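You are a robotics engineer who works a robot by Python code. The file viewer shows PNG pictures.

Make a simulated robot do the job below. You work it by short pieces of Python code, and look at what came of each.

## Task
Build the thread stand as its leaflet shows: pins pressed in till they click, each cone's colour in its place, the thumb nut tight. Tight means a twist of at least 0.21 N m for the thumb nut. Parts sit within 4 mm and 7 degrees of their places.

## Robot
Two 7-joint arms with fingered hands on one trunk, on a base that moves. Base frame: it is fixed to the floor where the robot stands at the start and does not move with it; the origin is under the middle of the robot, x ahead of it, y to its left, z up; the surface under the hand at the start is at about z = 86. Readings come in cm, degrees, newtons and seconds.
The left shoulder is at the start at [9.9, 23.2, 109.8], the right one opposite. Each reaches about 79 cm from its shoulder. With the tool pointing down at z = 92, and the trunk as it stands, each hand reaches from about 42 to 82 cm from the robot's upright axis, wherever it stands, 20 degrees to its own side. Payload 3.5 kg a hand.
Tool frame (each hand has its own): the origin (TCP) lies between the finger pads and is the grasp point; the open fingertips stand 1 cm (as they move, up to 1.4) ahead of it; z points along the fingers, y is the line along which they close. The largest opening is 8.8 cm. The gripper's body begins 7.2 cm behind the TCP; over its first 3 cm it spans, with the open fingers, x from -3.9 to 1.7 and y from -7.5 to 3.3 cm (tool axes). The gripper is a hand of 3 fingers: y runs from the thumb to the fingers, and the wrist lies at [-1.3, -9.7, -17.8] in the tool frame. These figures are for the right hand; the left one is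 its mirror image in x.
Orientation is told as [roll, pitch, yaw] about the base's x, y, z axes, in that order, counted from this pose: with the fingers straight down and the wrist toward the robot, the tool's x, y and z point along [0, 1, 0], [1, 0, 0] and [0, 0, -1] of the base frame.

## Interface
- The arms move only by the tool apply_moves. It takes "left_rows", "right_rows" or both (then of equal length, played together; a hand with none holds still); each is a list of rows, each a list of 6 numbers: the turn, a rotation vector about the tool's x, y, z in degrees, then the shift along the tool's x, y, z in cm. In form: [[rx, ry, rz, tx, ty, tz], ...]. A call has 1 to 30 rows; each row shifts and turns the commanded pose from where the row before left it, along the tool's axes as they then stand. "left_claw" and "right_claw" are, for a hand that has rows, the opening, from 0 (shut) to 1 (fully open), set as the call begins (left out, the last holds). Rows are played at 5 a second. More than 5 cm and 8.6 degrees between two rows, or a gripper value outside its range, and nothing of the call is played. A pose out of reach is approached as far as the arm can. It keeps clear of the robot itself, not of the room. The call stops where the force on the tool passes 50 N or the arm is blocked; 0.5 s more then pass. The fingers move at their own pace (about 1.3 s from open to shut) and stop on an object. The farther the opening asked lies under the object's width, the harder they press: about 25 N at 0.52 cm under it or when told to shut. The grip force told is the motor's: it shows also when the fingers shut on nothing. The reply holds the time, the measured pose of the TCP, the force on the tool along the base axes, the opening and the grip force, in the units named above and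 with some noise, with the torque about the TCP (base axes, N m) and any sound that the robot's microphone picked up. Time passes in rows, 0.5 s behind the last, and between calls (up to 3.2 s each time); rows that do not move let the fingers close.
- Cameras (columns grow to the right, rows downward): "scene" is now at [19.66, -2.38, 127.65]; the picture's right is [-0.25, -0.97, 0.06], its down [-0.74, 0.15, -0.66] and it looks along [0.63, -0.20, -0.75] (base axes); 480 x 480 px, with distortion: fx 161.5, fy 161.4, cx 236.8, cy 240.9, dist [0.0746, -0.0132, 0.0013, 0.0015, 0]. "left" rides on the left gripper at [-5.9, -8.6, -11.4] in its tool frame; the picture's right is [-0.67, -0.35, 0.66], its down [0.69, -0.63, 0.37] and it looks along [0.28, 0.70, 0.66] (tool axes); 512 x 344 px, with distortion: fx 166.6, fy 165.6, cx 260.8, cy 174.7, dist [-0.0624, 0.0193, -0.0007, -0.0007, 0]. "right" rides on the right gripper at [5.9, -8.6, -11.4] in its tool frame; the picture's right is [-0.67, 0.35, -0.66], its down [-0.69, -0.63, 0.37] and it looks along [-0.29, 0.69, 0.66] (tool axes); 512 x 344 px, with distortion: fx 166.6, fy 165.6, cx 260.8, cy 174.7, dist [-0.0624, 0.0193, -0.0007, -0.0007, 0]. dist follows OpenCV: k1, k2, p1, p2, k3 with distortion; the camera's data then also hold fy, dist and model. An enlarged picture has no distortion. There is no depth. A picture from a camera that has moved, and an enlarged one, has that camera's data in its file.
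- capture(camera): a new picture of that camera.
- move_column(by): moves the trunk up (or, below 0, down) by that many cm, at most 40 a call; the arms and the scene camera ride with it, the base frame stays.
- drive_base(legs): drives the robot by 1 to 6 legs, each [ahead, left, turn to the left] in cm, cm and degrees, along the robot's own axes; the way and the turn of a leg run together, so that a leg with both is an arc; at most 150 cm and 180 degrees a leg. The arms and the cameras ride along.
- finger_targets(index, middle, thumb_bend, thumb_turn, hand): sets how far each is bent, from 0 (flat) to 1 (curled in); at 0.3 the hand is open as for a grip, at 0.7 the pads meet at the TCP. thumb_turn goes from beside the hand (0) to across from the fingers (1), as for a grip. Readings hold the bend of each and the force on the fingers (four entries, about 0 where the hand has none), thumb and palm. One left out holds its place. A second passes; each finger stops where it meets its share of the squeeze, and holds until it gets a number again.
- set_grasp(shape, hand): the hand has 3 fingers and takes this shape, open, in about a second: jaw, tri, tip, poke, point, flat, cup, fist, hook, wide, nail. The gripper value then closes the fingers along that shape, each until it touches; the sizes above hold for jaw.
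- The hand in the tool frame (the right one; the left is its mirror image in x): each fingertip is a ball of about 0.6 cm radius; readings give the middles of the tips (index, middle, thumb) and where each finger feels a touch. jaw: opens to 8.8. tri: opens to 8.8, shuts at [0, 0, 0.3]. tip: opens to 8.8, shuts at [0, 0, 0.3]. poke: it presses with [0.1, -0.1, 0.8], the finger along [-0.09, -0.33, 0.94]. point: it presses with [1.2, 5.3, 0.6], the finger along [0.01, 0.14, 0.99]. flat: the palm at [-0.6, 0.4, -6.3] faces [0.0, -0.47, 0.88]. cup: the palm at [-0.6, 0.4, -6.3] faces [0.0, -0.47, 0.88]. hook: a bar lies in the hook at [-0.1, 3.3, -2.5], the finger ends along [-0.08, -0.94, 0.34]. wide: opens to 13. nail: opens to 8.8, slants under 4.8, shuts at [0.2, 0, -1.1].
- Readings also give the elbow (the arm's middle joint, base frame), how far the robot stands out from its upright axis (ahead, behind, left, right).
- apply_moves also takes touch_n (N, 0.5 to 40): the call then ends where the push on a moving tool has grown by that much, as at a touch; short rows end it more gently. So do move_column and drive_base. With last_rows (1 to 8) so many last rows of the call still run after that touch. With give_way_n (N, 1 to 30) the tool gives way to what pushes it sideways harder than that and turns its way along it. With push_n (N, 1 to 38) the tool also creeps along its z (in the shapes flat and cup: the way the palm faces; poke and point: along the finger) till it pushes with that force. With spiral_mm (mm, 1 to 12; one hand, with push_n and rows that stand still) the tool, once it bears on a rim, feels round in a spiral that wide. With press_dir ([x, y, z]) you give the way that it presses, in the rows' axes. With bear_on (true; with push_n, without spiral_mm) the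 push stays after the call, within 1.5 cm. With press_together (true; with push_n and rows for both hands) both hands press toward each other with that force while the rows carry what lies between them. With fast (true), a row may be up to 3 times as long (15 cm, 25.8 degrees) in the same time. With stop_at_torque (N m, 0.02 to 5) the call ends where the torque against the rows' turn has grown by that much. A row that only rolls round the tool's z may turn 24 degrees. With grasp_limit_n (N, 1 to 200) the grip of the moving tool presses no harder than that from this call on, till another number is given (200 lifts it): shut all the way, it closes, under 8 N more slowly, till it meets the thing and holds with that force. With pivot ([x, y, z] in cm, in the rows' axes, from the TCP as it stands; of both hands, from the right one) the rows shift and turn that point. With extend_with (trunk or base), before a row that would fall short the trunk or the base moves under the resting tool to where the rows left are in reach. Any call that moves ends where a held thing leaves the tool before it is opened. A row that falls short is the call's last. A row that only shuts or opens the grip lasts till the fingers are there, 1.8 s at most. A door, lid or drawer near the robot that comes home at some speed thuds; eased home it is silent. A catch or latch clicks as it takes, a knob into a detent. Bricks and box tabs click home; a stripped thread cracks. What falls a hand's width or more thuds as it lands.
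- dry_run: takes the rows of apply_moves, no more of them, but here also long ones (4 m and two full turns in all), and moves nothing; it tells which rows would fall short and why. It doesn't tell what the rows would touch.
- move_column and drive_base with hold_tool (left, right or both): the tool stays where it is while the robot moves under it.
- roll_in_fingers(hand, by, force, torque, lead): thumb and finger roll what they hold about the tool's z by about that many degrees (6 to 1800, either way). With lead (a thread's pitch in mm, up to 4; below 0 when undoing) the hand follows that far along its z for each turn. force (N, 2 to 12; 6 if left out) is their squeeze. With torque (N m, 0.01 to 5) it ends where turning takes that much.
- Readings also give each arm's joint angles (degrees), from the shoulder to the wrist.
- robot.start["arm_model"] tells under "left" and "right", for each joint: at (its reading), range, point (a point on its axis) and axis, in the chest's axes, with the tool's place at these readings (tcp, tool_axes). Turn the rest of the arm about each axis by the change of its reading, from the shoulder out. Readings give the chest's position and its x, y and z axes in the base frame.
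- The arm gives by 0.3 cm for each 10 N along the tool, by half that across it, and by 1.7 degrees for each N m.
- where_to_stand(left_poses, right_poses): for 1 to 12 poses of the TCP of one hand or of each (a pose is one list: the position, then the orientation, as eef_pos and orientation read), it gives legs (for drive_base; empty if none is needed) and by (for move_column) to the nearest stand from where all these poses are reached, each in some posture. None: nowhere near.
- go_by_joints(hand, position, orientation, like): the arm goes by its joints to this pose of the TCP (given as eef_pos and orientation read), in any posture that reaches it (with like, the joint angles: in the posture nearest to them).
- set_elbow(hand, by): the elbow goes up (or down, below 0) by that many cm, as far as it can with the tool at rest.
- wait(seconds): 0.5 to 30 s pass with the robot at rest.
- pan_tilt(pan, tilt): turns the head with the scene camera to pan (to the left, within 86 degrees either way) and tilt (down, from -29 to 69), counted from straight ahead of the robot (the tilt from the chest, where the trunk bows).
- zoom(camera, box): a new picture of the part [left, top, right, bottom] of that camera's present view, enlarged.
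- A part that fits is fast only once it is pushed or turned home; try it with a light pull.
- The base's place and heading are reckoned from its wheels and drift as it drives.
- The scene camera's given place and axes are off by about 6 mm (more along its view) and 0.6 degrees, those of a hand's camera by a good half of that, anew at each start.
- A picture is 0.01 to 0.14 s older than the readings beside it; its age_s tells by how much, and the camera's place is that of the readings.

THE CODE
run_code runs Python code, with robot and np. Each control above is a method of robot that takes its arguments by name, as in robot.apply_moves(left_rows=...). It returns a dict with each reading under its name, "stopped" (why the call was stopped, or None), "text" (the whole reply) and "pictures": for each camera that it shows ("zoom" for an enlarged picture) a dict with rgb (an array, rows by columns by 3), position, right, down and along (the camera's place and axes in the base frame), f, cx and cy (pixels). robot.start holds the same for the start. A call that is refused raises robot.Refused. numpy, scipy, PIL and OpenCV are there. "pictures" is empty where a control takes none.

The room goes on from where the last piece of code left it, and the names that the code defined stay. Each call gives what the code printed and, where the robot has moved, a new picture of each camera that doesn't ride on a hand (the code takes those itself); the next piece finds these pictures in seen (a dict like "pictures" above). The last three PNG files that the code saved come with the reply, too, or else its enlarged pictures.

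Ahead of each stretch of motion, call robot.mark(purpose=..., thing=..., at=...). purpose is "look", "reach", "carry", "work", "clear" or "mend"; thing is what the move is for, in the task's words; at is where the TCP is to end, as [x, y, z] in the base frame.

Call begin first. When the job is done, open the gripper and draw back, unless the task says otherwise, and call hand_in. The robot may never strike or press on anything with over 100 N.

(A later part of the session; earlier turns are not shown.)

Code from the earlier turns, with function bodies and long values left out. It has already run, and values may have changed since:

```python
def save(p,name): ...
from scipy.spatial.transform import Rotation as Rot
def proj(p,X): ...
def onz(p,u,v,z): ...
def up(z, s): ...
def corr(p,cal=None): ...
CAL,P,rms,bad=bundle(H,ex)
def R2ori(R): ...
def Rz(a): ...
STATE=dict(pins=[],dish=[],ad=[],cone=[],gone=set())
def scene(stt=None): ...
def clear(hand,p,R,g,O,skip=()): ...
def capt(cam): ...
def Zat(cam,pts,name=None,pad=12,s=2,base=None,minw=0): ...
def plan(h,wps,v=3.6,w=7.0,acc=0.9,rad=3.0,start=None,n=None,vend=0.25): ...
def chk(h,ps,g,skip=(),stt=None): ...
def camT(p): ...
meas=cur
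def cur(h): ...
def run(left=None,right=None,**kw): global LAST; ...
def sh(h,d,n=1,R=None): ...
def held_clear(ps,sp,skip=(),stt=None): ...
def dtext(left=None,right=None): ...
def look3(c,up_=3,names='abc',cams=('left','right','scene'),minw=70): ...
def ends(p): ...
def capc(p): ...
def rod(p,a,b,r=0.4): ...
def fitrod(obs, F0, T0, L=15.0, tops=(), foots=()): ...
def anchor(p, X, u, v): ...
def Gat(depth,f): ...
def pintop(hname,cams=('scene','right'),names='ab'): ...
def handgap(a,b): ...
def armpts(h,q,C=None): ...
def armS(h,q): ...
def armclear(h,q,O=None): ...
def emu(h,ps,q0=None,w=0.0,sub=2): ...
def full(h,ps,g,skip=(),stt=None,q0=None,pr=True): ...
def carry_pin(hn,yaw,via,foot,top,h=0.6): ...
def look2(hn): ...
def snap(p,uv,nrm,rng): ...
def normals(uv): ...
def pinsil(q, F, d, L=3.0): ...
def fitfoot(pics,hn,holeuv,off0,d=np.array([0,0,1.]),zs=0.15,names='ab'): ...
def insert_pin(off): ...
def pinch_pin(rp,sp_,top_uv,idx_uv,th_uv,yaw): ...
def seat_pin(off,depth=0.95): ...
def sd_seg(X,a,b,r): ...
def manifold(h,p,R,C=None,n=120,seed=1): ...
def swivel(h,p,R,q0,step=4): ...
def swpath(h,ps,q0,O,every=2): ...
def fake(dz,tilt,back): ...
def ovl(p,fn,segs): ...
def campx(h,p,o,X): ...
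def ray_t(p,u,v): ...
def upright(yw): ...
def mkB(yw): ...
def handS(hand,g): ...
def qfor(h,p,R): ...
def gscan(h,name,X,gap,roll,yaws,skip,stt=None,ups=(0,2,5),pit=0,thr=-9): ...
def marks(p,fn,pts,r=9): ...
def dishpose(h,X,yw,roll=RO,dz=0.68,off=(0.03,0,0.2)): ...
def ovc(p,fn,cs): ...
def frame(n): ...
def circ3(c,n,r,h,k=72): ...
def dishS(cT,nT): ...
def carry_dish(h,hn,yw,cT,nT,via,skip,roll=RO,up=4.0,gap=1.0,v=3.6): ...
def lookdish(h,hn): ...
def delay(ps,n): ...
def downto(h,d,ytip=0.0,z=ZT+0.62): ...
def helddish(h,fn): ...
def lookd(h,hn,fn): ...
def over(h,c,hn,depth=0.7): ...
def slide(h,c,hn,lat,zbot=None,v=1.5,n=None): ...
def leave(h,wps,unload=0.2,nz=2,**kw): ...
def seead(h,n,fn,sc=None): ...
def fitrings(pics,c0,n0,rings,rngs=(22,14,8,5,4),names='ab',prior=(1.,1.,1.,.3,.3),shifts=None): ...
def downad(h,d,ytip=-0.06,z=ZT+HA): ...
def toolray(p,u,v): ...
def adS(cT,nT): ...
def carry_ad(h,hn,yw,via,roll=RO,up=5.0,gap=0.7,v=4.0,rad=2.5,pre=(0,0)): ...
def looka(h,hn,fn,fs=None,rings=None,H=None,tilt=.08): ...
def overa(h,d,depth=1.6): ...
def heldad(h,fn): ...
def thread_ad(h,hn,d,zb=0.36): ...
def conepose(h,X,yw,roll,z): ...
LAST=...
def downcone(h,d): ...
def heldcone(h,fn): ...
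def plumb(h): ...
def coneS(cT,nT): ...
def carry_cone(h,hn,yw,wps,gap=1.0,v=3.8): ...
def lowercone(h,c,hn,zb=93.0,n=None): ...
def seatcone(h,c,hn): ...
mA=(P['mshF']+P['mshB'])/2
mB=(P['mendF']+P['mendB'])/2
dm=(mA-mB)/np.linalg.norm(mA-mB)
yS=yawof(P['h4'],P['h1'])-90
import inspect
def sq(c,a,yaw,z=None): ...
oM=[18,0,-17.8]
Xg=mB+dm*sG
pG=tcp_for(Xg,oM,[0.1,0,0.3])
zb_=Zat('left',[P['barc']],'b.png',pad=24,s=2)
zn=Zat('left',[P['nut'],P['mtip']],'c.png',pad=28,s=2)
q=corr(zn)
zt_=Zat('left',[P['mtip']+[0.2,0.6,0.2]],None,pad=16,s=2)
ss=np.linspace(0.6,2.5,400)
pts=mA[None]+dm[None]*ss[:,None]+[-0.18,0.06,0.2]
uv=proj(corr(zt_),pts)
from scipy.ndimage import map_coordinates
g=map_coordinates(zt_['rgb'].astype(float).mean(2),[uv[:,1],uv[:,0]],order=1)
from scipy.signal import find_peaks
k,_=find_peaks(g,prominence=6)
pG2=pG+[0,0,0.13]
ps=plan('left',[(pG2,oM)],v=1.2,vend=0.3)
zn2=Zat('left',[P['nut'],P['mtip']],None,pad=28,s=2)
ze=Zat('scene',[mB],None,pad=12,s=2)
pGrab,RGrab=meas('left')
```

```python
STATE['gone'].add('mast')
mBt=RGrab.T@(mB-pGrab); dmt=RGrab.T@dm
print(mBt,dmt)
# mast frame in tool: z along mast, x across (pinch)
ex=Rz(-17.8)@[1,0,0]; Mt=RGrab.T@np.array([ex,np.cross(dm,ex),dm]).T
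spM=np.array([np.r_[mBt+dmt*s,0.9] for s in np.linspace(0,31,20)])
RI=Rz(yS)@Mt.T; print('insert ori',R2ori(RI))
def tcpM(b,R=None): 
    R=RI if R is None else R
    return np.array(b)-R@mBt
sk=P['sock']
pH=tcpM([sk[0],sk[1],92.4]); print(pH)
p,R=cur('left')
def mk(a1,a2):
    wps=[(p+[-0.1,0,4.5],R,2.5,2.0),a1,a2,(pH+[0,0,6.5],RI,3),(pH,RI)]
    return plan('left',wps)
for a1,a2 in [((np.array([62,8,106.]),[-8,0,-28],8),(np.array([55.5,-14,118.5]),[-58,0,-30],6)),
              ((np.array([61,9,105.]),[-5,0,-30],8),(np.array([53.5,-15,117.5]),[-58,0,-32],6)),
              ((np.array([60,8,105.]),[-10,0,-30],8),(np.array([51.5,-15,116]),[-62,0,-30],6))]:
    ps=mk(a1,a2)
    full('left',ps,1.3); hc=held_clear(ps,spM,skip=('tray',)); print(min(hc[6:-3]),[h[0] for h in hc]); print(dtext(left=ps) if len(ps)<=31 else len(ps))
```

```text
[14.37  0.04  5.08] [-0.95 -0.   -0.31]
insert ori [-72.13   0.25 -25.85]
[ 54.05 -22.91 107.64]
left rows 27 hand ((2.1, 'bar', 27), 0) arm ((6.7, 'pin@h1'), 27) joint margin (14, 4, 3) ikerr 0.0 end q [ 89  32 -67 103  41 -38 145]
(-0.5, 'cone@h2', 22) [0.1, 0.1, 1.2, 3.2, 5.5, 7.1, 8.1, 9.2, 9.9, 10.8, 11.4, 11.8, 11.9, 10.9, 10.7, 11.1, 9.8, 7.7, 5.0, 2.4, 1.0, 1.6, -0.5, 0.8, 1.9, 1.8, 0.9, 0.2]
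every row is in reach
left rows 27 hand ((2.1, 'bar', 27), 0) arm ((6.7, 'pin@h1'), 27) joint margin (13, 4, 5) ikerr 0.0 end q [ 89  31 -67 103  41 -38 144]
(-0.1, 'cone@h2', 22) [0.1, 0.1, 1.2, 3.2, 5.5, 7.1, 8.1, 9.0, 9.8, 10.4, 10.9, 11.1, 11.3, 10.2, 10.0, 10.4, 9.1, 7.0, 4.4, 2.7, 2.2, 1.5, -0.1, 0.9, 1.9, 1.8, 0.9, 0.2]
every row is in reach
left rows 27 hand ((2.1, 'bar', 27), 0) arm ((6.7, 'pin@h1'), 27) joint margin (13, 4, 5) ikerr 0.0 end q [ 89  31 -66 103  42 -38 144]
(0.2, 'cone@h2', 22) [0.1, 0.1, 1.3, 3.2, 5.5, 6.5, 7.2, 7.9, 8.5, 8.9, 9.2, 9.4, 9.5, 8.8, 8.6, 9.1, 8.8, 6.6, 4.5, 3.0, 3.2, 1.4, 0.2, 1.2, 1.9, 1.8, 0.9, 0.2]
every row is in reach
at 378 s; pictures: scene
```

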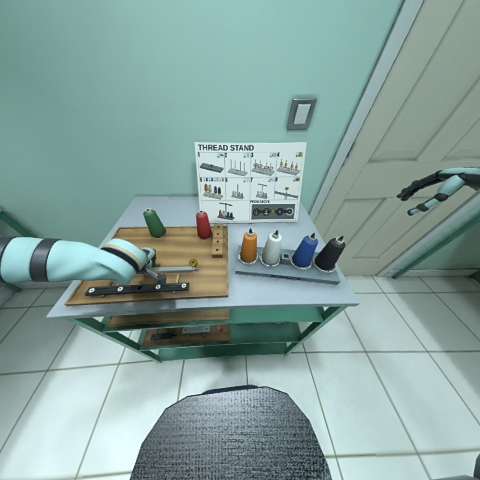

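```python
pA=tcpM([sk[0]-0.3,sk[1],101.5])
def mk(a1,a2):
    wps=[(p+[-0.1,0,4.5],R,2.5,2.0),a1,a2,(pA,RI)]
    return plan('left',wps)
for a1,a2 in [((np.array([61,7,108.]),[-12,0,-28],9),(np.array([53.0,-18.5,120.5]),[-68,0,-27],4)),
              ((np.array([60,7,107.]),[-12,0,-28],9),(np.array([51.5,-19,119.5]),[-68,0,-27],4)),
              ((np.array([59.5,7,106.]),[-12,0,-28],9),(np.array([50.5,-20,118.5]),[-70,0,-27],4))]:
    ps=mk(a1,a2)
    full('left',ps,1.3); hc=held_clear(ps,spM,skip=('tray',)); print(min(hc[6:]),[h[0] for h in hc]); print(dtext(left=ps) if len(ps)<=31 else len(ps))
swpath('left',ps,LAST['left_joint angles'],scene(),3)
```

```text
left rows 25 hand ((2.1, 'bar', 27), 0) arm ((8.9, 'bar'), 0) joint margin (14, 4, 3) ikerr 0.0 end q [103  36 -67 102  56 -38 144]
(1.9, 'pin@h2', 22) [0.1, 0.1, 1.3, 3.3, 5.6, 7.0, 7.9, 8.9, 9.9, 10.7, 11.3, 11.8, 12.1, 11.5, 11.2, 11.5, 10.0, 7.6, 5.0, 3.0, 2.8, 3.0, 1.9, 2.4, 3.2, 3.0]
every row is in reach
left rows 25 hand ((2.1, 'bar', 27), 0) arm ((8.9, 'bar'), 0) joint margin (13, 4, 5) ikerr 0.0 end q [103  36 -67 102  57 -39 144]
(2.4, 'pin@h2', 22) [0.1, 0.1, 1.3, 3.2, 5.5, 6.7, 7.4, 8.2, 9.0, 9.6, 10.1, 10.5, 10.8, 10.5, 10.3, 10.6, 9.5, 7.2, 4.7, 3.3, 3.7, 3.2, 2.4, 2.8, 3.2, 3.0]
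every row is in reach
left rows 25 hand ((2.1, 'bar', 27), 0) arm ((8.9, 'bar'), 0) joint margin (13, 4, 5) ikerr 0.0 end q [103  35 -66 102  57 -39 143]
(2.9, 'cone@h1', 19) [0.1, 0.1, 1.3, 3.2, 5.5, 6.4, 7.0, 7.7, 8.3, 8.8, 9.2, 9.5, 9.7, 9.4, 9.2, 9.7, 8.8, 6.5, 4.2, 2.9, 3.7, 3.4, 3.1, 3.4, 3.3, 3.0]
every row is in reach
0 [65.6 18.8 87.9] [ 18.   0. -18.] q1 range 31 132 min clear (5.9, 'table') at 31 q [  97   70 -100  127   69  -89  110]
3 [65.3 18.3 92.5] [ 17.   0. -18.] q1 range 39 140 min clear (5.8, 'table') at 39 q [103  73 -99 129  77 -90 107]
6 [63. 14. 98.] [  6.   1. -22.] q1 range 52 151 min clear (6.5, 'table') at 52 q [110  76 -94 130  87 -81 101]
9 [ 60.5   8.7 103.5] [ -7.   0. -26.] q1 range 61 158 min clear (7.3, 'table') at 61 q [112  76 -85 129  96 -73  98]
12 [ 58.1   2.6 107.9] [-21.   0. -28.] q1 range 66 165 min clear (6.4, 'bar') at 66 q [111  72 -78 125 100 -66 100]
15 [ 55.8  -4.1 111.1] [-36.  -0. -28.] q1 range 68 164 min clear (5.1, 'bar') at 68 q [110  64 -73 122  96 -58 109]
18 [ 53.6 -10.8 114.2] [-50.  -0. -27.] q1 range 69 153 min clear (5.5, 'bar') at 69 q [104  54 -64 117  86 -56 122]
21 [ 51.4 -17.6 117.3] [-65.  -0. -27.] q1 range 68 132 min clear (6.0, 'bar') at 71 q [ 97  39 -55 112  72 -56 134]
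24 [ 53.3 -22.5 117. ] [-72.   0. -26.] q1 range 68 121 min clear (6.2, 'bar') at 71 q [ 96  31 -57 102  62 -48 135]
25 [ 53.8 -22.9 116.7] [-72.   0. -26.] q1 range 68 121 min clear (6.2, 'bar') at 71 q [ 96  31 -58 100  61 -46 135]
at 378 s; pictures: scene
```

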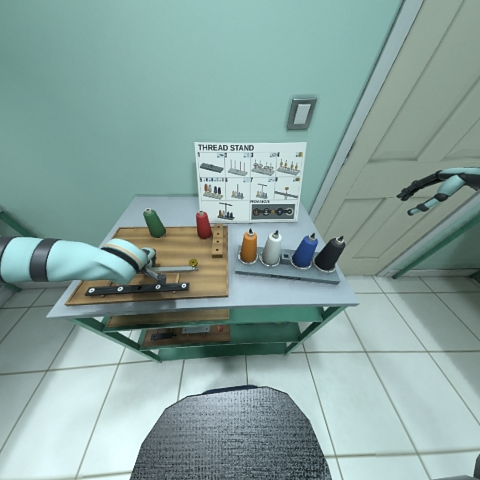

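```python
ps=mk((np.array([60,7,107.5]),[-12,0,-28],9),(np.array([51.2,-20,120.0]),[-69,0,-27],4))
hc=held_clear(ps,spM,skip=('tray',)); print(len(ps),min(hc[6:]))
assert min(hc[6:])[0]>=2.6
robot.mark(purpose='carry',thing='mast',at=[float(x) for x in tcpM([sk[0],sk[1],88.2])])
r=run(left=ps)
def mastsegs(b,Rm,L0=0,L1=28.8,a=1.27):
    S=[]
    for sx,sy in ((1,1),(1,-1),(-1,-1),(-1,1)):
        o=Rm@[sx*a/2,sy*a/2,0]; S.append((b+o+Rm[:,2]*L0,b+o+Rm[:,2]*L1))
    for k in range(4): S+= [(S[k][0],S[(k+1)%4][0]),(S[k][1],S[(k+1)%4][1])]
    return S
pm,Rm_=meas('left'); b=pm+Rm_@mBt; RMs=Rm_@Mt; print(b,RMs[:,2])
zs=Zat('scene',[b,b+RMs[:,2]*31],None,pad=12,s=2); ovl(zs,'a.png',mastsegs(b,RMs))
l=up(capt('left'),2); l['cam']='left'; save(l,'b.png')
zs2=Zat('scene',[b,sk],None,pad=8,s=2); ovl(zs2,'c.png',mastsegs(b,RMs))
```

```text
27 (2.9, 'pin@h2', 23)
L [ 53.8  -23.   116.85] [-72.1   0.2 -25.9] F [0.0, 0.4, -0.5] M [0.03, -0.02, 0.0] gap 0.78 gf 22.4 ff [14.3, 6.8, 21.0, 0.0] q [104  36 -67 101  58 -39 143]
   tips [[-0.47, 1.11, 0.34], [0.88, 1.1, 0.29], [-0.03, -0.98, 0.2]] touch [[-0.37, 0.75, 0.21], [0.92, 0.85, 0.33], [0.03, -0.66, 0.23]]
   t 384.1 chest z 111.59 stopped: None ['stops so far: 1']
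   cam pose [ 53.86 -23.02 116.76] [-72.18   0.33 -25.86] minus cmd [ 0.11 -0.11  0.03] [-0.01  0.1  -0.01]
[ 53.62 -23.39 101.53] [0. 0. 1.]
at 384 s; pictures: scene, a.png, b.png, c.png
```

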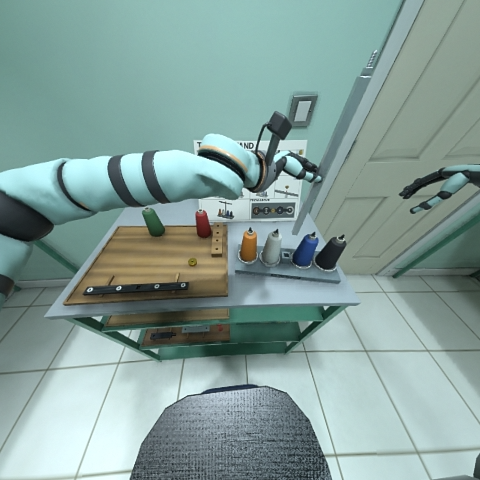

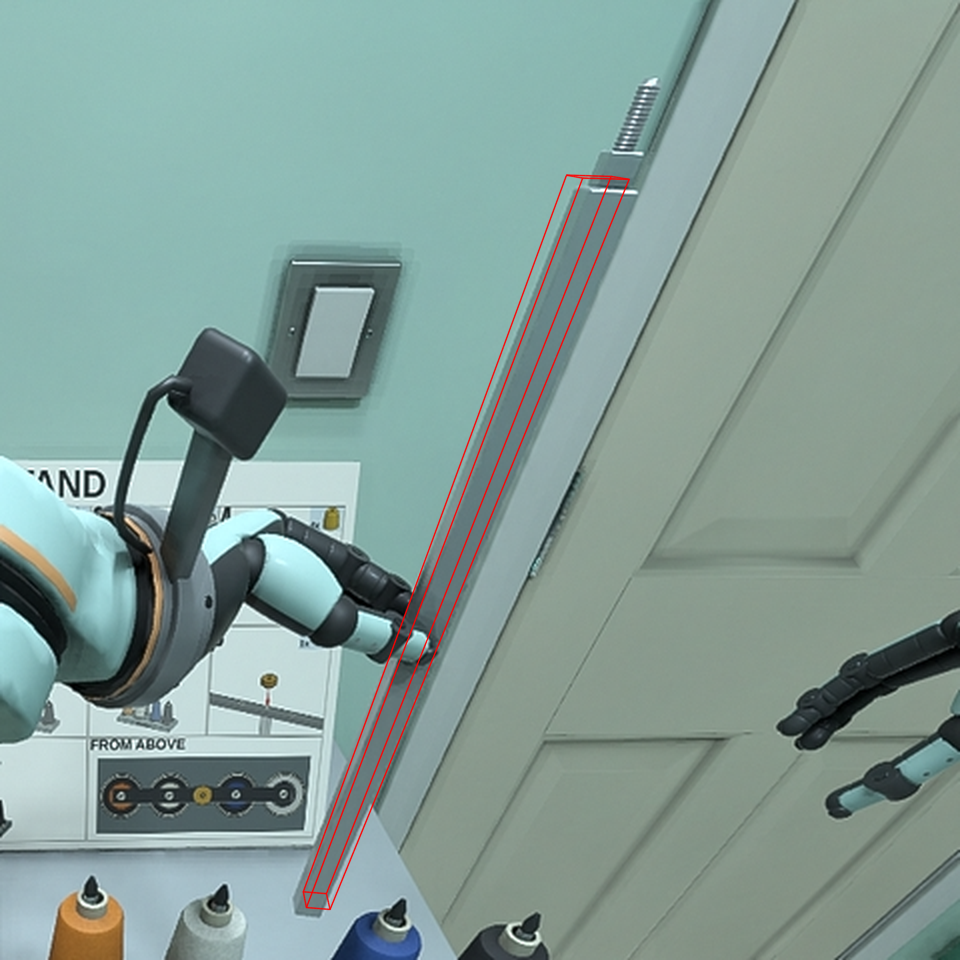

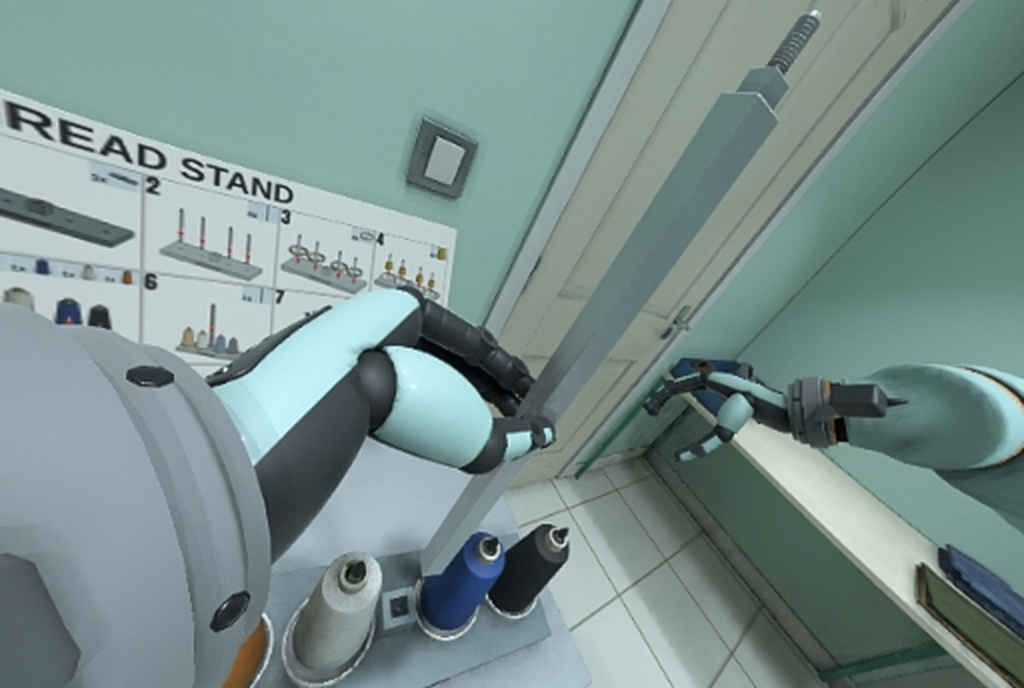

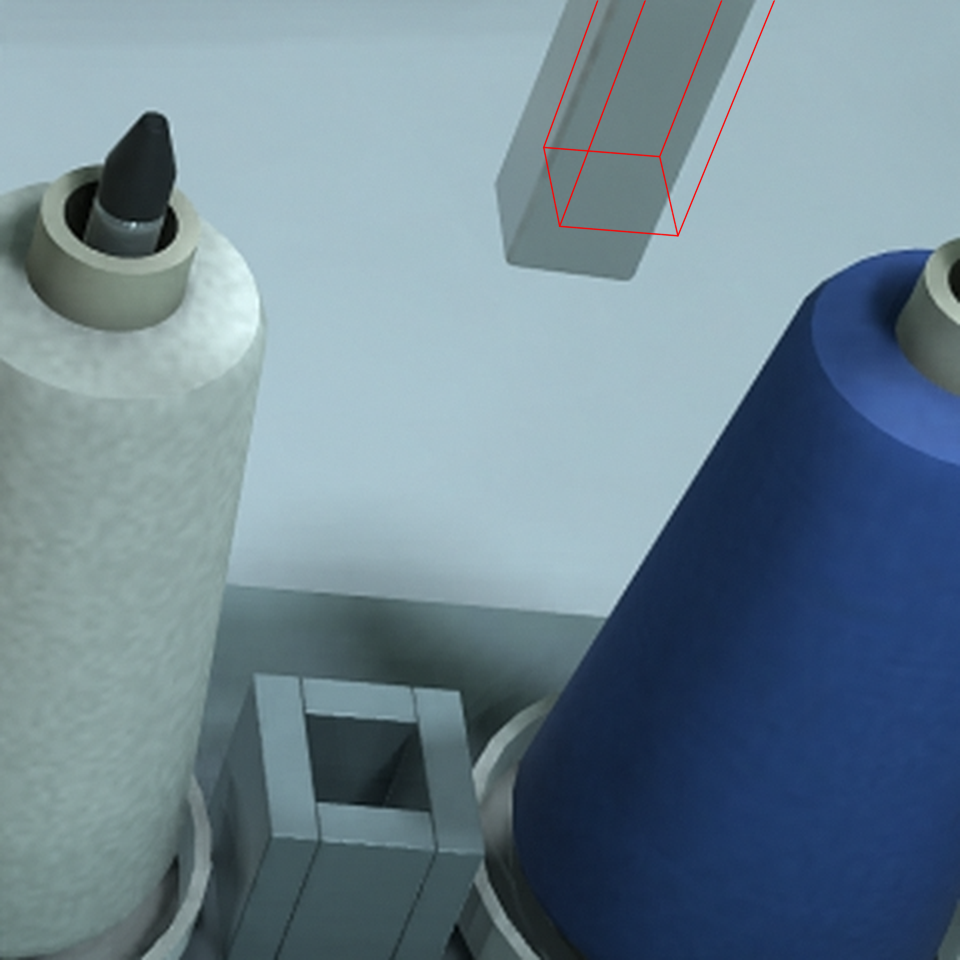

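```python
top=b+RMs[:,2]*29.3
zsT=Zat('scene',[top+[0,-0.3,0]],None,pad=20,s=2); zlT=Zat('left',[top+[0,-0.3,0]],None,pad=34,s=2); zlB=Zat('left',[b+[0,0.5,0],sk],None,pad=14,s=2)
ovl(zsT,'a.png',mastsegs(b,RMs)); ovl(zlT,'b.png',mastsegs(b,RMs)); ovl(zlB,'c.png',mastsegs(b,RMs)+sq(sk,1.42,yS))
```

```text
at 384 s; pictures: a.png, b.png, c.png
```

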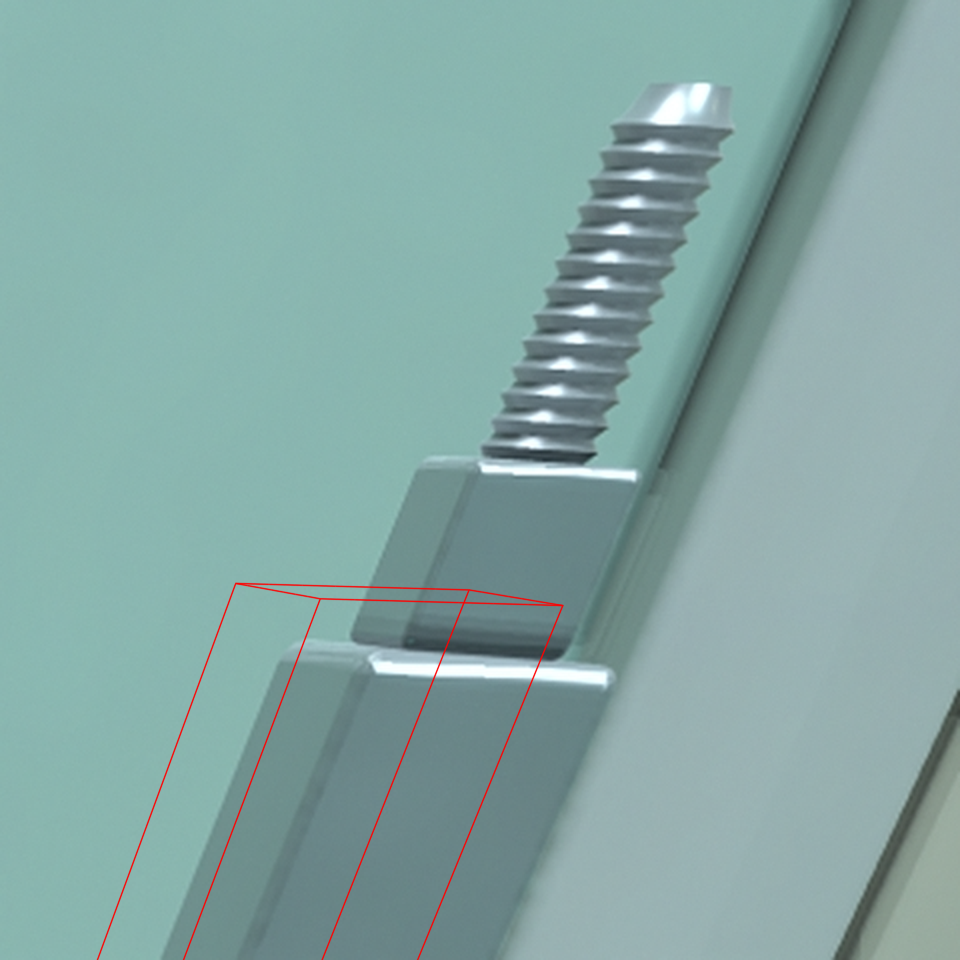

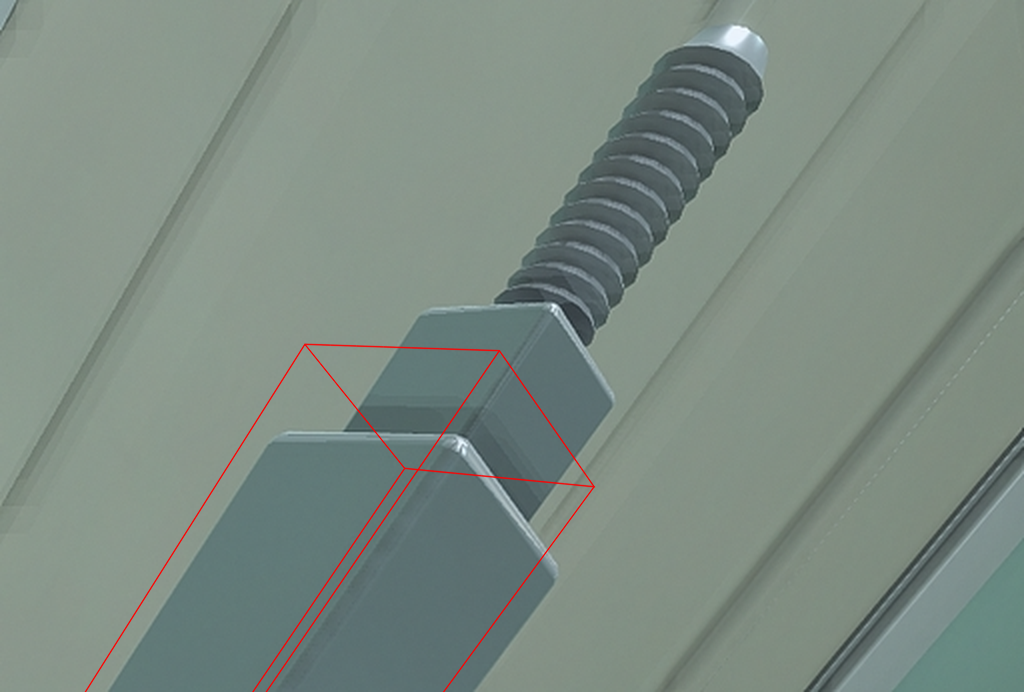

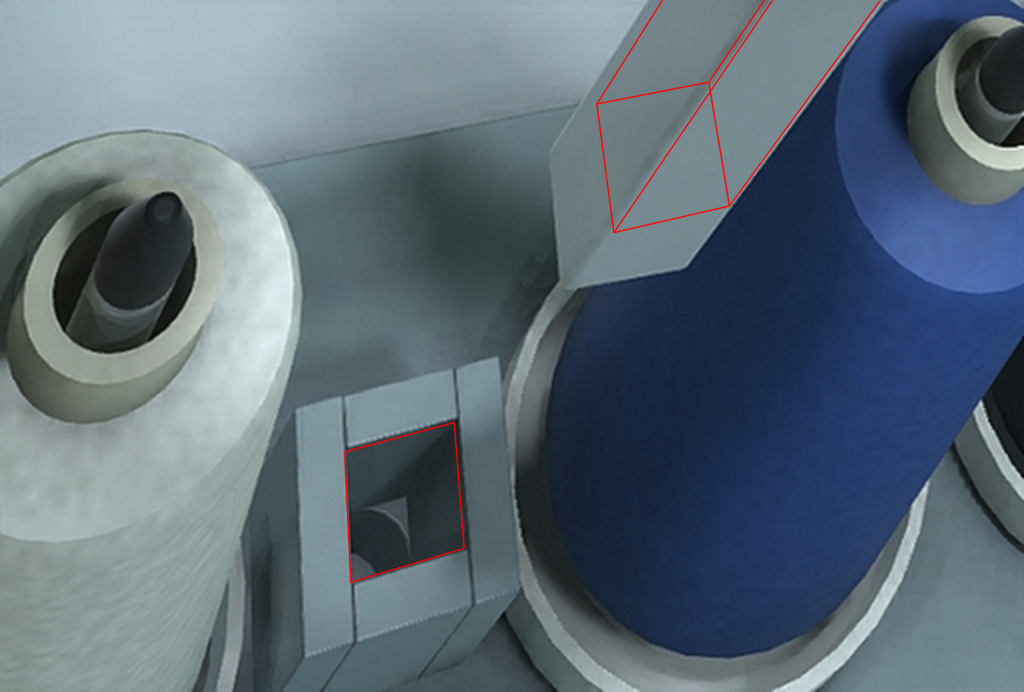

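```python
from scipy.optimize import least_squares
def fitbox(obs,b0,R0,a=1.28,L=28.8,freeL=True):
    qs=[corr(o[0]) for o in obs]
    def model(x):
        return x[:3],Rot.from_rotvec(x[3:6]).as_matrix()@R0,x[6],x[7]
    def res(x):
        b_,R_,L_,a_=model(x); out=[]
        for q,(p_,sx,sy,t,u,v) in zip(qs,obs):
            X=b_+R_@[sx*a_/2,sy*a_/2,t*L_]; uv=np.ravel(proj(q,X)); d=np.linalg.norm(X-q['position'])
            s=np.linalg.norm(np.ravel(proj(q,X+0.01*np.cross(X-q['position'],[0,0,1])/np.linalg.norm(np.cross(X-q['position'],[0,0,1]))))-uv)/0.01
            out+=list((uv-[u,v])/s)
        return np.r_[out,(L_-L)*(0.3 if freeL else 30),(a_-a)*1.0]
    o=least_squares(res,np.r_[b0,0,0,0,L,a]); print('res',o.fun.round(2)); return model(o.x)
obs=[(zsT,1,1,1,288,643),(zsT,-1,1,1,368,657),(zsT,-1,-1,1,617,668),(zlT,1,1,1,275,432),(zlT,-1,1,1,462,434),(zlT,-1,-1,1,560,575),
     (zlB,1,1,0,550,150),(zlB,-1,1,0,561,292),(zlB,-1,-1,0,686,268),(zs2,1,1,0,495,185),(zs2,-1,1,0,506,265),(zs2,-1,-1,0,632,281)]
b1,R1,L1,a1=fitbox(obs,b,RMs); print(b1,b1-b,np.degrees(Rot.from_matrix(R1@Rz(yS).T).as_rotvec()),L1,a1)
for cam,ob in (('left',obs[3:9]),('scene',obs[:3]+obs[9:])):
    b2,R2,L2,a2=fitbox(ob,b,RMs,freeL=False); print(cam,b2,np.degrees(Rot.from_matrix(R2@Rz(yS).T).as_rotvec()),L2,a2)
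zi=Zat('left',[sk-[0,0,0.5]],'a.png',pad=12,s=2)
```

```text
res [-0.02 -0.02 -0.02 -0.04 -0.01  0.    0.01  0.02  0.01  0.04  0.01  0.01 -0.01  0.03 -0.01 -0.01 -0.02  0.    0.02 -0.02  0.03 -0.01 -0.01 -0.01
  0.04  0.05]
[ 53.53 -22.85 101.16] [-0.09  0.54 -0.37] [ 2.13  0.33 -2.37] 28.94915583670346 1.326841005011032
res [ 0.    0.   -0.    0.01  0.   -0.02  0.    0.02  0.   -0.02 -0.01 -0.   -0.    0.04]
left [ 53.51 -22.79 101.3 ] [ 2.14  0.38 -2.49] 28.79999794501602 1.3193426353604172
res [-0.01 -0.01  0.01 -0.01 -0.    0.02  0.01 -0.    0.02  0.   -0.03 -0.   -0.    0.03]
scene [ 53.41 -22.7  101.3 ] [ 1.96  0.07 -1.94] 28.799998615546272 1.305909744060407
at 384 s; pictures: a.png
```

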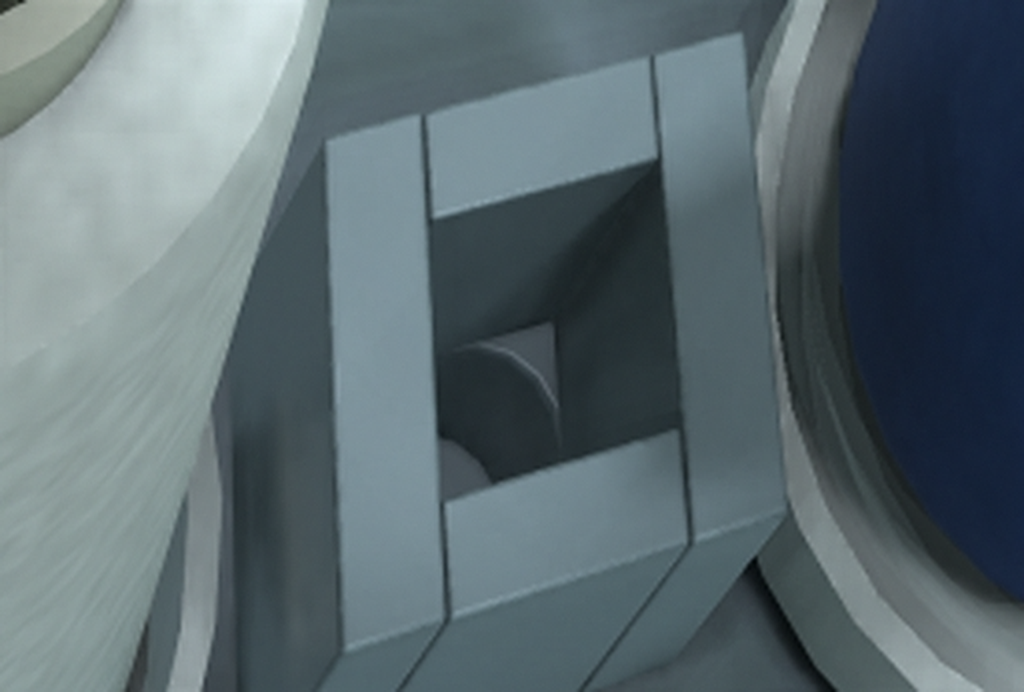

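```python
def setM(b1,R1):
    global mBt,Mt,dmt,RI,spM
    pm,Rm_=meas('left'); mBt=Rm_.T@(b1-pm); Mt=Rm_.T@R1; dmt=Mt[:,2]; RI=Rz(yS)@Mt.T
    spM=np.array([np.r_[mBt+dmt*s,0.9] for s in np.linspace(0,31,20)])
    print('mBt',mBt,'RI',R2ori(RI))
setM(b1,R1)
for z in (88.2,87,86.5): 
    print(z,tcpM([sk[0],sk[1],z]),clear('left',tcpM([sk[0],sk[1],z]),RI,1.3,scene()))
pH=tcpM([sk[0],sk[1],91.9])
ps=plan('left',[(pH+[0,0,4],RI,3),(pH,RI)],v=2.2,vend=0.4)
full('left',ps,1.3); print(held_clear(ps,spM))
r=run(left=ps)
pm,Rm_=meas('left'); b=pm+Rm_@mBt; RMs=Rm_@Mt; print(b,np.degrees(Rot.from_matrix(RMs@Rz(yS).T).as_rotvec()))
top=b+RMs[:,2]*29.3
zsT=Zat('scene',[top],None,pad=20,s=2); zlT=Zat('left',[top],None,pad=34,s=2); zlB=Zat('left',[b,sk],None,pad=13,s=2); zsB=Zat('scene',[b,sk],None,pad=10,s=2)
ovl(zlT,'a.png',mastsegs(b,RMs,L1=L1,a=1.31)); ovl(zlB,'b.png',mastsegs(b,RMs,a=1.31)+sq(sk,1.42,yS)); ovl(zsB,'c.png',mastsegs(b,RMs,a=1.31)+sq(sk,1.42,yS))
```

```text
mBt [14.86 -0.28  4.77] RI [-73.97  -0.85 -23.49]
88.2 [ 54.07 -22.85 103.8 ] (2.2, 'pin@h1', 54)
87 [ 54.07 -22.85 102.6 ] (1.6, 'pin@h1', 54)
86.5 [ 54.07 -22.85 102.1 ] (1.4, 'pin@h1', 54)
left rows 6 hand ((5.2, 'pin@h1', 54), 6) arm ((6.9, 'pin@h1'), 6) joint margin (23, 7, 3) ikerr 0.0 end q [ 88  30 -65 104  36 -42 149]
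[(2.7, 'cone@h2', 0), (2.3, 'cone@h2', 1), (2.0, 'cone@h2', 2), (1.9, 'cone@h2', 3), (1.8, 'cone@h2', 4), (0.5, 'socket', 5), (-0.3, 'socket', 6)]
L [ 54.07 -23.04 107.57] [-73.9  -0.7 -23.3] F [-0.1, -0.3, -1.5] M [0.0, 0.0, 0.01] gap 0.78 gf 21.9 ff [14.1, 7.0, 20.9, 0.1] q [ 88  30 -65 104  36 -42 150]
   tips [[-0.47, 1.11, 0.34], [0.9, 1.19, 0.33], [0.1, -0.9, 0.18]] touch [[-0.41, 0.9, 0.33], [0.92, 0.85, 0.31], [0.1, -0.66, 0.18]]
   t 385.8 chest z 111.6 stopped: None ['stops so far: 1']
   cam pose [ 54.11 -23.11 107.62] [-73.94  -0.59 -23.37] minus cmd [ 0.03 -0.26  0.12] [0.13 0.22 0.12]
[ 53.81 -23.5   92.02] [0.13 0.22 0.12]
at 386 s; pictures: scene, a.png, b.png, c.png
```

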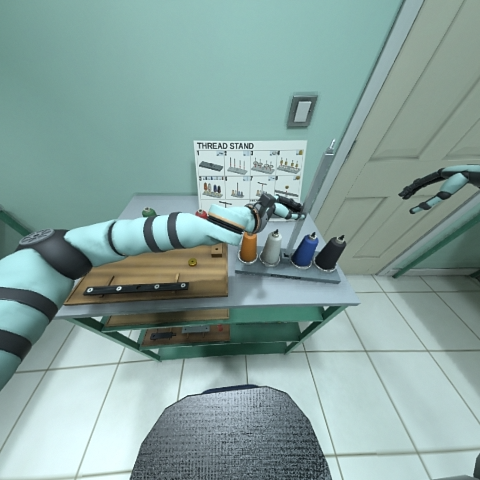

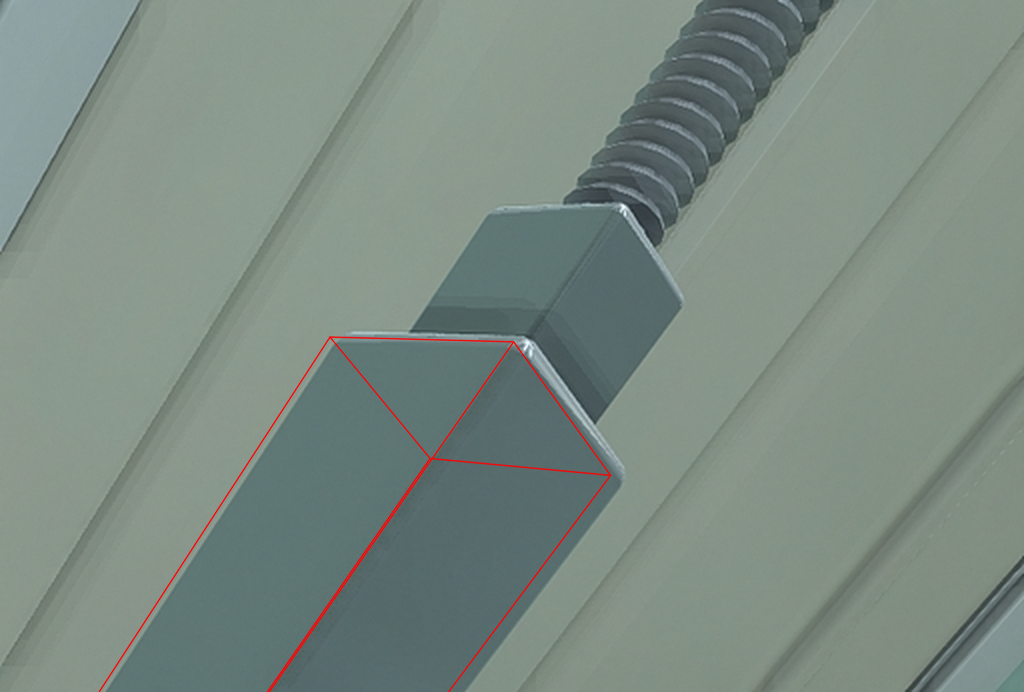

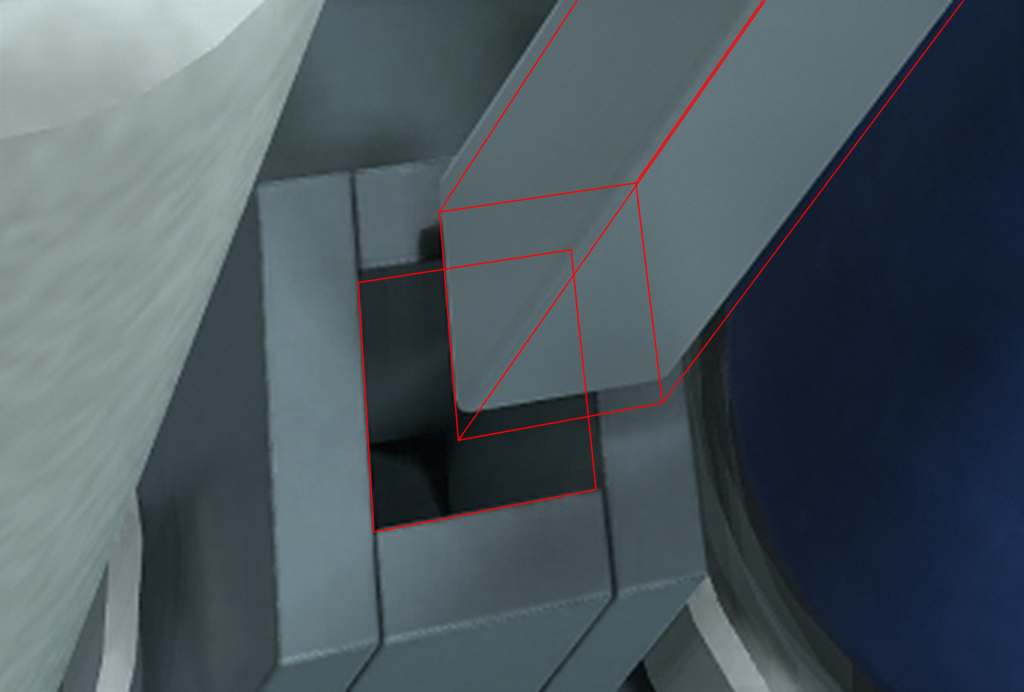

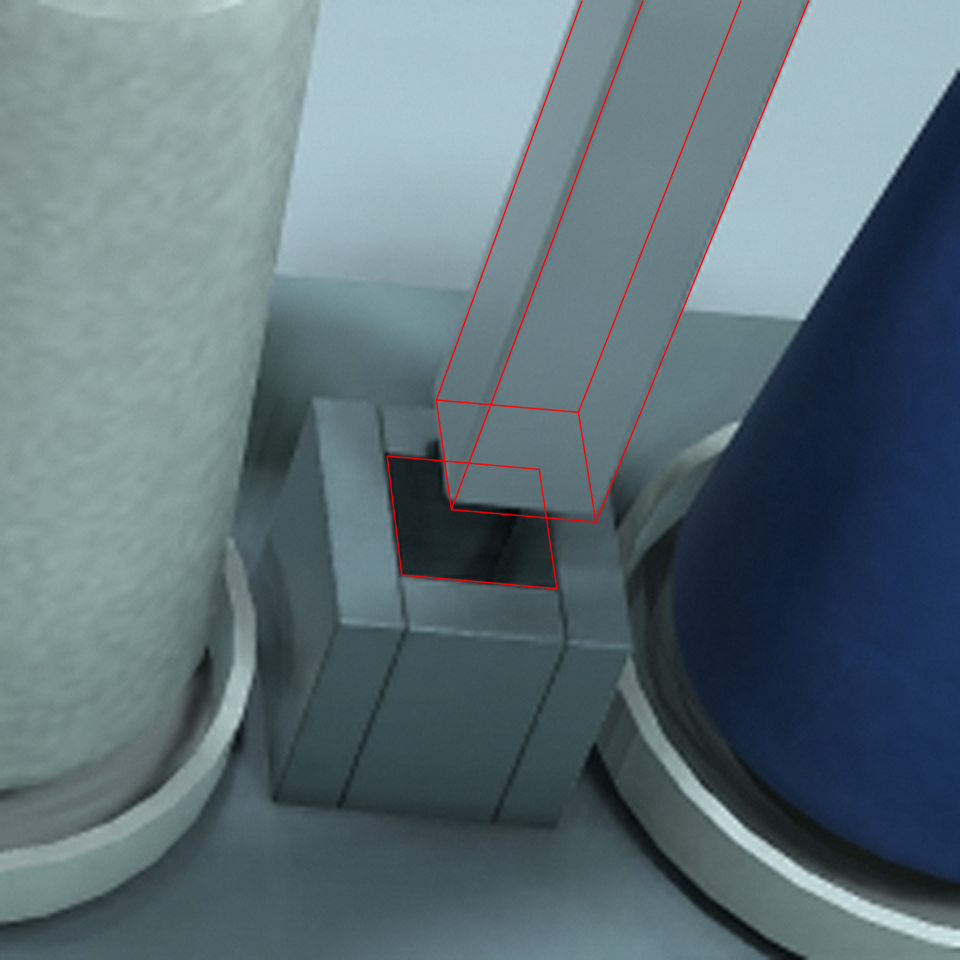

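```python
def sqc(p,uvs,z,a,yaw=yS):
    q=corr(p); R=Rz(yaw); X=[onz(q,u,v,z) for sx,sy,u,v in uvs]
    c=np.mean([x-R@[sx*a/2,sy*a/2,0] for x,(sx,sy,u,v) in zip(X,uvs)],0)
    return c,np.array([R.T@(x-c) for x in X])[:,:2].round(2).tolist()
skL,dL=sqc(zlB,[(1,1,359,272),(-1,1,375,533),(-1,-1,604,488)],91.17,1.45); skS,dS=sqc(zsB,[(1,1,386,453),(-1,1,402,576),(-1,-1,558,589)],91.17,1.45)
print(skL,dL,skS,dS); print(zlB['position'],zsB['position'])
for zb in (91.8,91.9,92.0,92.1,92.2,92.3):
    fL,eL=sqc(zlB,[(1,1,438,188),(-1,1,457,414),(-1,-1,664,378)],zb,1.31); fS,eS=sqc(zsB,[(1,1,433,383),(-1,1,449,501),(-1,-1,600,515)],zb,1.31)
    print(zb,(fL-skL)[:2],(fS-skS)[:2],eL,eS)
```

```text
[ 53.85 -23.31  91.17] [[0.75, 0.73], [-0.74, 0.73], [-0.73, -0.74]] [ 53.84 -23.29  91.17] [[0.73, 0.72], [-0.73, 0.72], [-0.72, -0.71]]
[ 49.83 -11.1  116.33] [ 29.39   3.25 131.6 ]
91.8 [ 0.12 -0.37] [ 0.22 -0.43] [[0.66, 0.67], [-0.66, 0.67], [-0.66, -0.68]] [[0.73, 0.68], [-0.69, 0.68], [-0.7, -0.7]]
91.9 [ 0.11 -0.32] [ 0.15 -0.36] [[0.66, 0.67], [-0.66, 0.66], [-0.66, -0.68]] [[0.73, 0.68], [-0.69, 0.67], [-0.7, -0.7]]
92.0 [ 0.09 -0.27] [ 0.09 -0.29] [[0.66, 0.67], [-0.65, 0.66], [-0.66, -0.67]] [[0.73, 0.68], [-0.69, 0.67], [-0.69, -0.7]]
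92.1 [ 0.07 -0.22] [ 0.03 -0.23] [[0.65, 0.67], [-0.65, 0.66], [-0.65, -0.67]] [[0.72, 0.68], [-0.69, 0.67], [-0.69, -0.69]]
92.2 [ 0.05 -0.17] [-0.03 -0.16] [[0.65, 0.66], [-0.65, 0.66], [-0.65, -0.67]] [[0.72, 0.67], [-0.68, 0.67], [-0.69, -0.69]]
92.3 [ 0.04 -0.12] [-0.09 -0.09] [[0.64, 0.66], [-0.65, 0.66], [-0.65, -0.66]] [[0.72, 0.67], [-0.68, 0.67], [-0.69, -0.69]]
at 386 s; pictures: none, as the robot has not moved
```

```python
r=run(left=sh('left',[-0.07,0.22,-0.25],1)+sh('left',[-0.01,0.04,-0.35],1))
pm,Rm_=meas('left'); b=pm+Rm_@mBt; RMs=Rm_@Mt; print(b,np.degrees(Rot.from_matrix(RMs@Rz(yS).T).as_rotvec()))
zlB=Zat('left',[b,sk],'a.png',pad=12,s=2); zsB=Zat('scene',[b,sk],'b.png',pad=9,s=2)
```

```text
L [ 54.01 -22.67 107.01] [-73.9  -0.6 -23.2] F [0.0, 0.6, -1.3] M [0.0, -0.05, -0.01] gap 0.78 gf 21.9 ff [14.5, 5.9, 20.3, 0.0] q [ 86  30 -65 105  35 -42 149]
   tips [[-0.24, 1.03, 0.28], [0.93, 0.99, 0.34], [0.13, -0.93, 0.18]] touch [[-0.24, 0.79, 0.25], [1.04, 0.73, 0.23], [0.12, -0.65, 0.2]]
   t 386.6 chest z 111.6 stopped: None ['stops so far: 1']
   cam pose [ 54.02 -22.61 106.88] [-73.77  -0.64 -23.3 ] minus cmd [ 0.03 -0.01 -0.02] [0.27 0.11 0.19]
[ 53.76 -22.96  91.28] [0.27 0.11 0.19]
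at 387 s; pictures: scene, a.png, b.png
```

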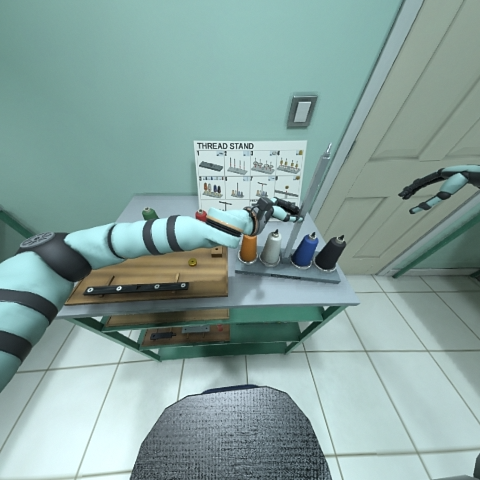

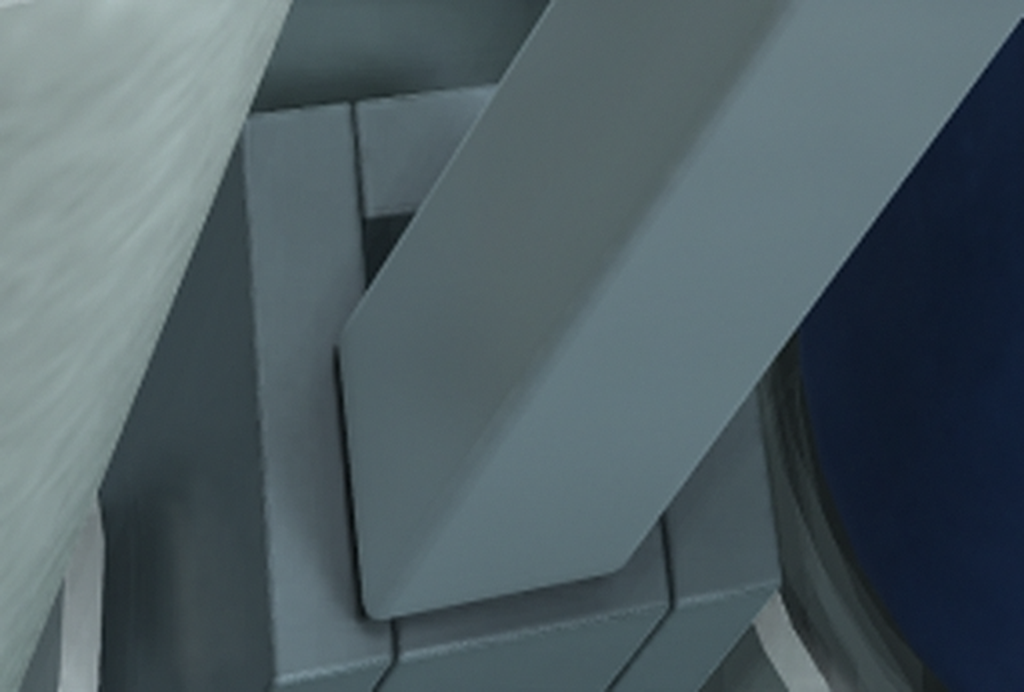

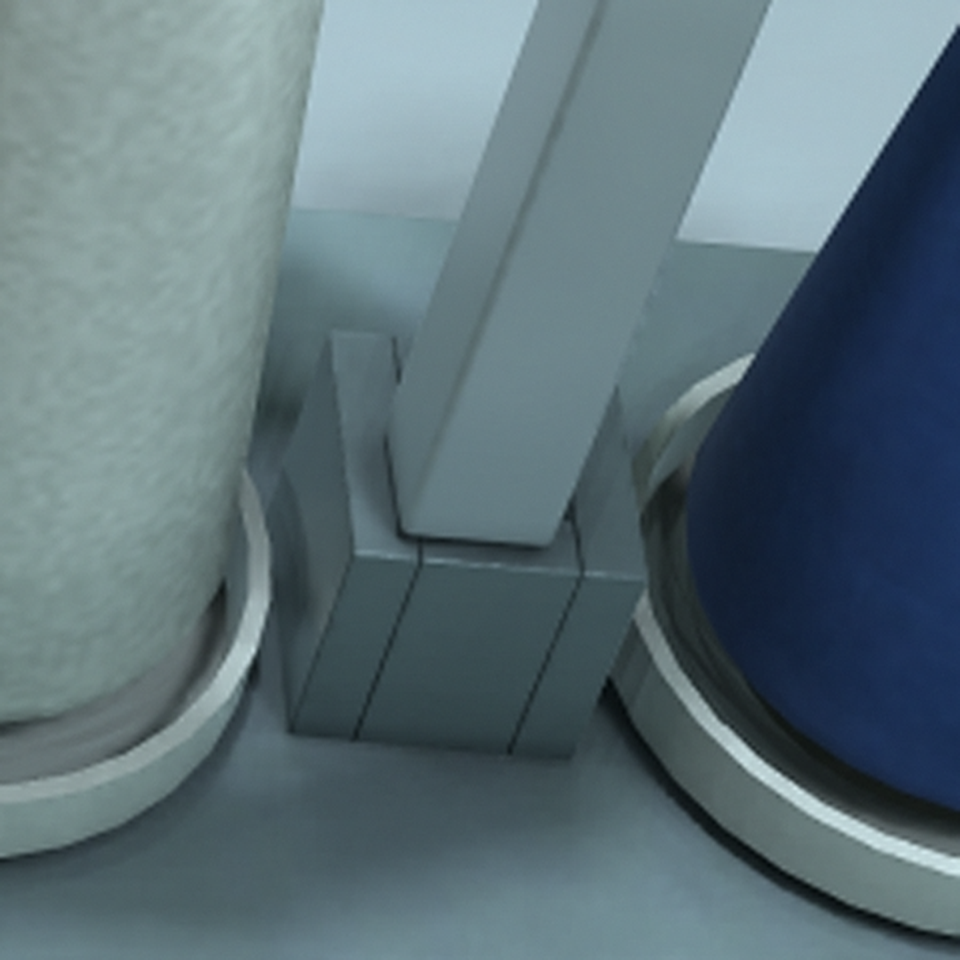

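```python
skL,dL=sqc(zlB,[(1,1,243,115),(-1,1,276,682),(-1,-1,780,582)],91.17,2.65); skS,dS=sqc(zsB,[(1,1,332,332),(-1,1,354,553),(-1,-1,646,579)],91.17,2.65)
print(skL,dL,skS,dS)
for zb in (91.17,91.25,91.35,91.45):
    fL,eL=sqc(zlB,[(1,1,338,338),(-1,1,366,621),(-1,-1,622,568)],zb,1.31); fS,eS=sqc(zsB,[(1,1,386,425),(-1,1,402,533),(-1,-1,552,545)],zb,1.31)
    print(zb,(fL-skL)[:2],(fS-skS)[:2],eL,eS)
top=b+RMs[:,2]*29.3
zlT=Zat('left',[top],None,pad=34,s=2); ovl(zlT,'a.png',mastsegs(b,RMs,L1=L1,a=1.31)); ovl(zlB,'b.png',mastsegs(b,RMs,a=1.31)+sq(sk,1.45,yS))
print(robot.wait.__doc__ if hasattr(robot.wait,'__doc__') else '')
for k in range(4): print(meas('left')[0])
```

```text
[ 53.85 -23.09  91.17] [[1.34, 1.32], [-1.34, 1.33], [-1.33, -1.32]] [ 53.83 -23.27  91.17] [[1.32, 1.31], [-1.32, 1.34], [-1.32, -1.32]]
91.17 [-0.34  0.4 ] [-0.26  0.36] [[0.65, 0.69], [-0.66, 0.65], [-0.64, -0.69]] [[0.63, 0.69], [-0.65, 0.67], [-0.63, -0.71]]
91.25 [-0.36  0.43] [-0.31  0.41] [[0.65, 0.69], [-0.66, 0.65], [-0.64, -0.69]] [[0.62, 0.69], [-0.65, 0.67], [-0.63, -0.7]]
91.35 [-0.37  0.48] [-0.37  0.47] [[0.65, 0.69], [-0.66, 0.65], [-0.64, -0.68]] [[0.62, 0.69], [-0.65, 0.66], [-0.63, -0.7]]
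91.45 [-0.39  0.53] [-0.43  0.53] [[0.64, 0.69], [-0.66, 0.65], [-0.64, -0.68]] [[0.62, 0.69], [-0.65, 0.66], [-0.63, -0.7]]
None
[ 54.02 -22.61 106.88]
[ 54.02 -22.61 106.88]
[ 54.02 -22.61 106.88]
[ 54.02 -22.61 106.88]
at 387 s; pictures: a.png, b.png
```

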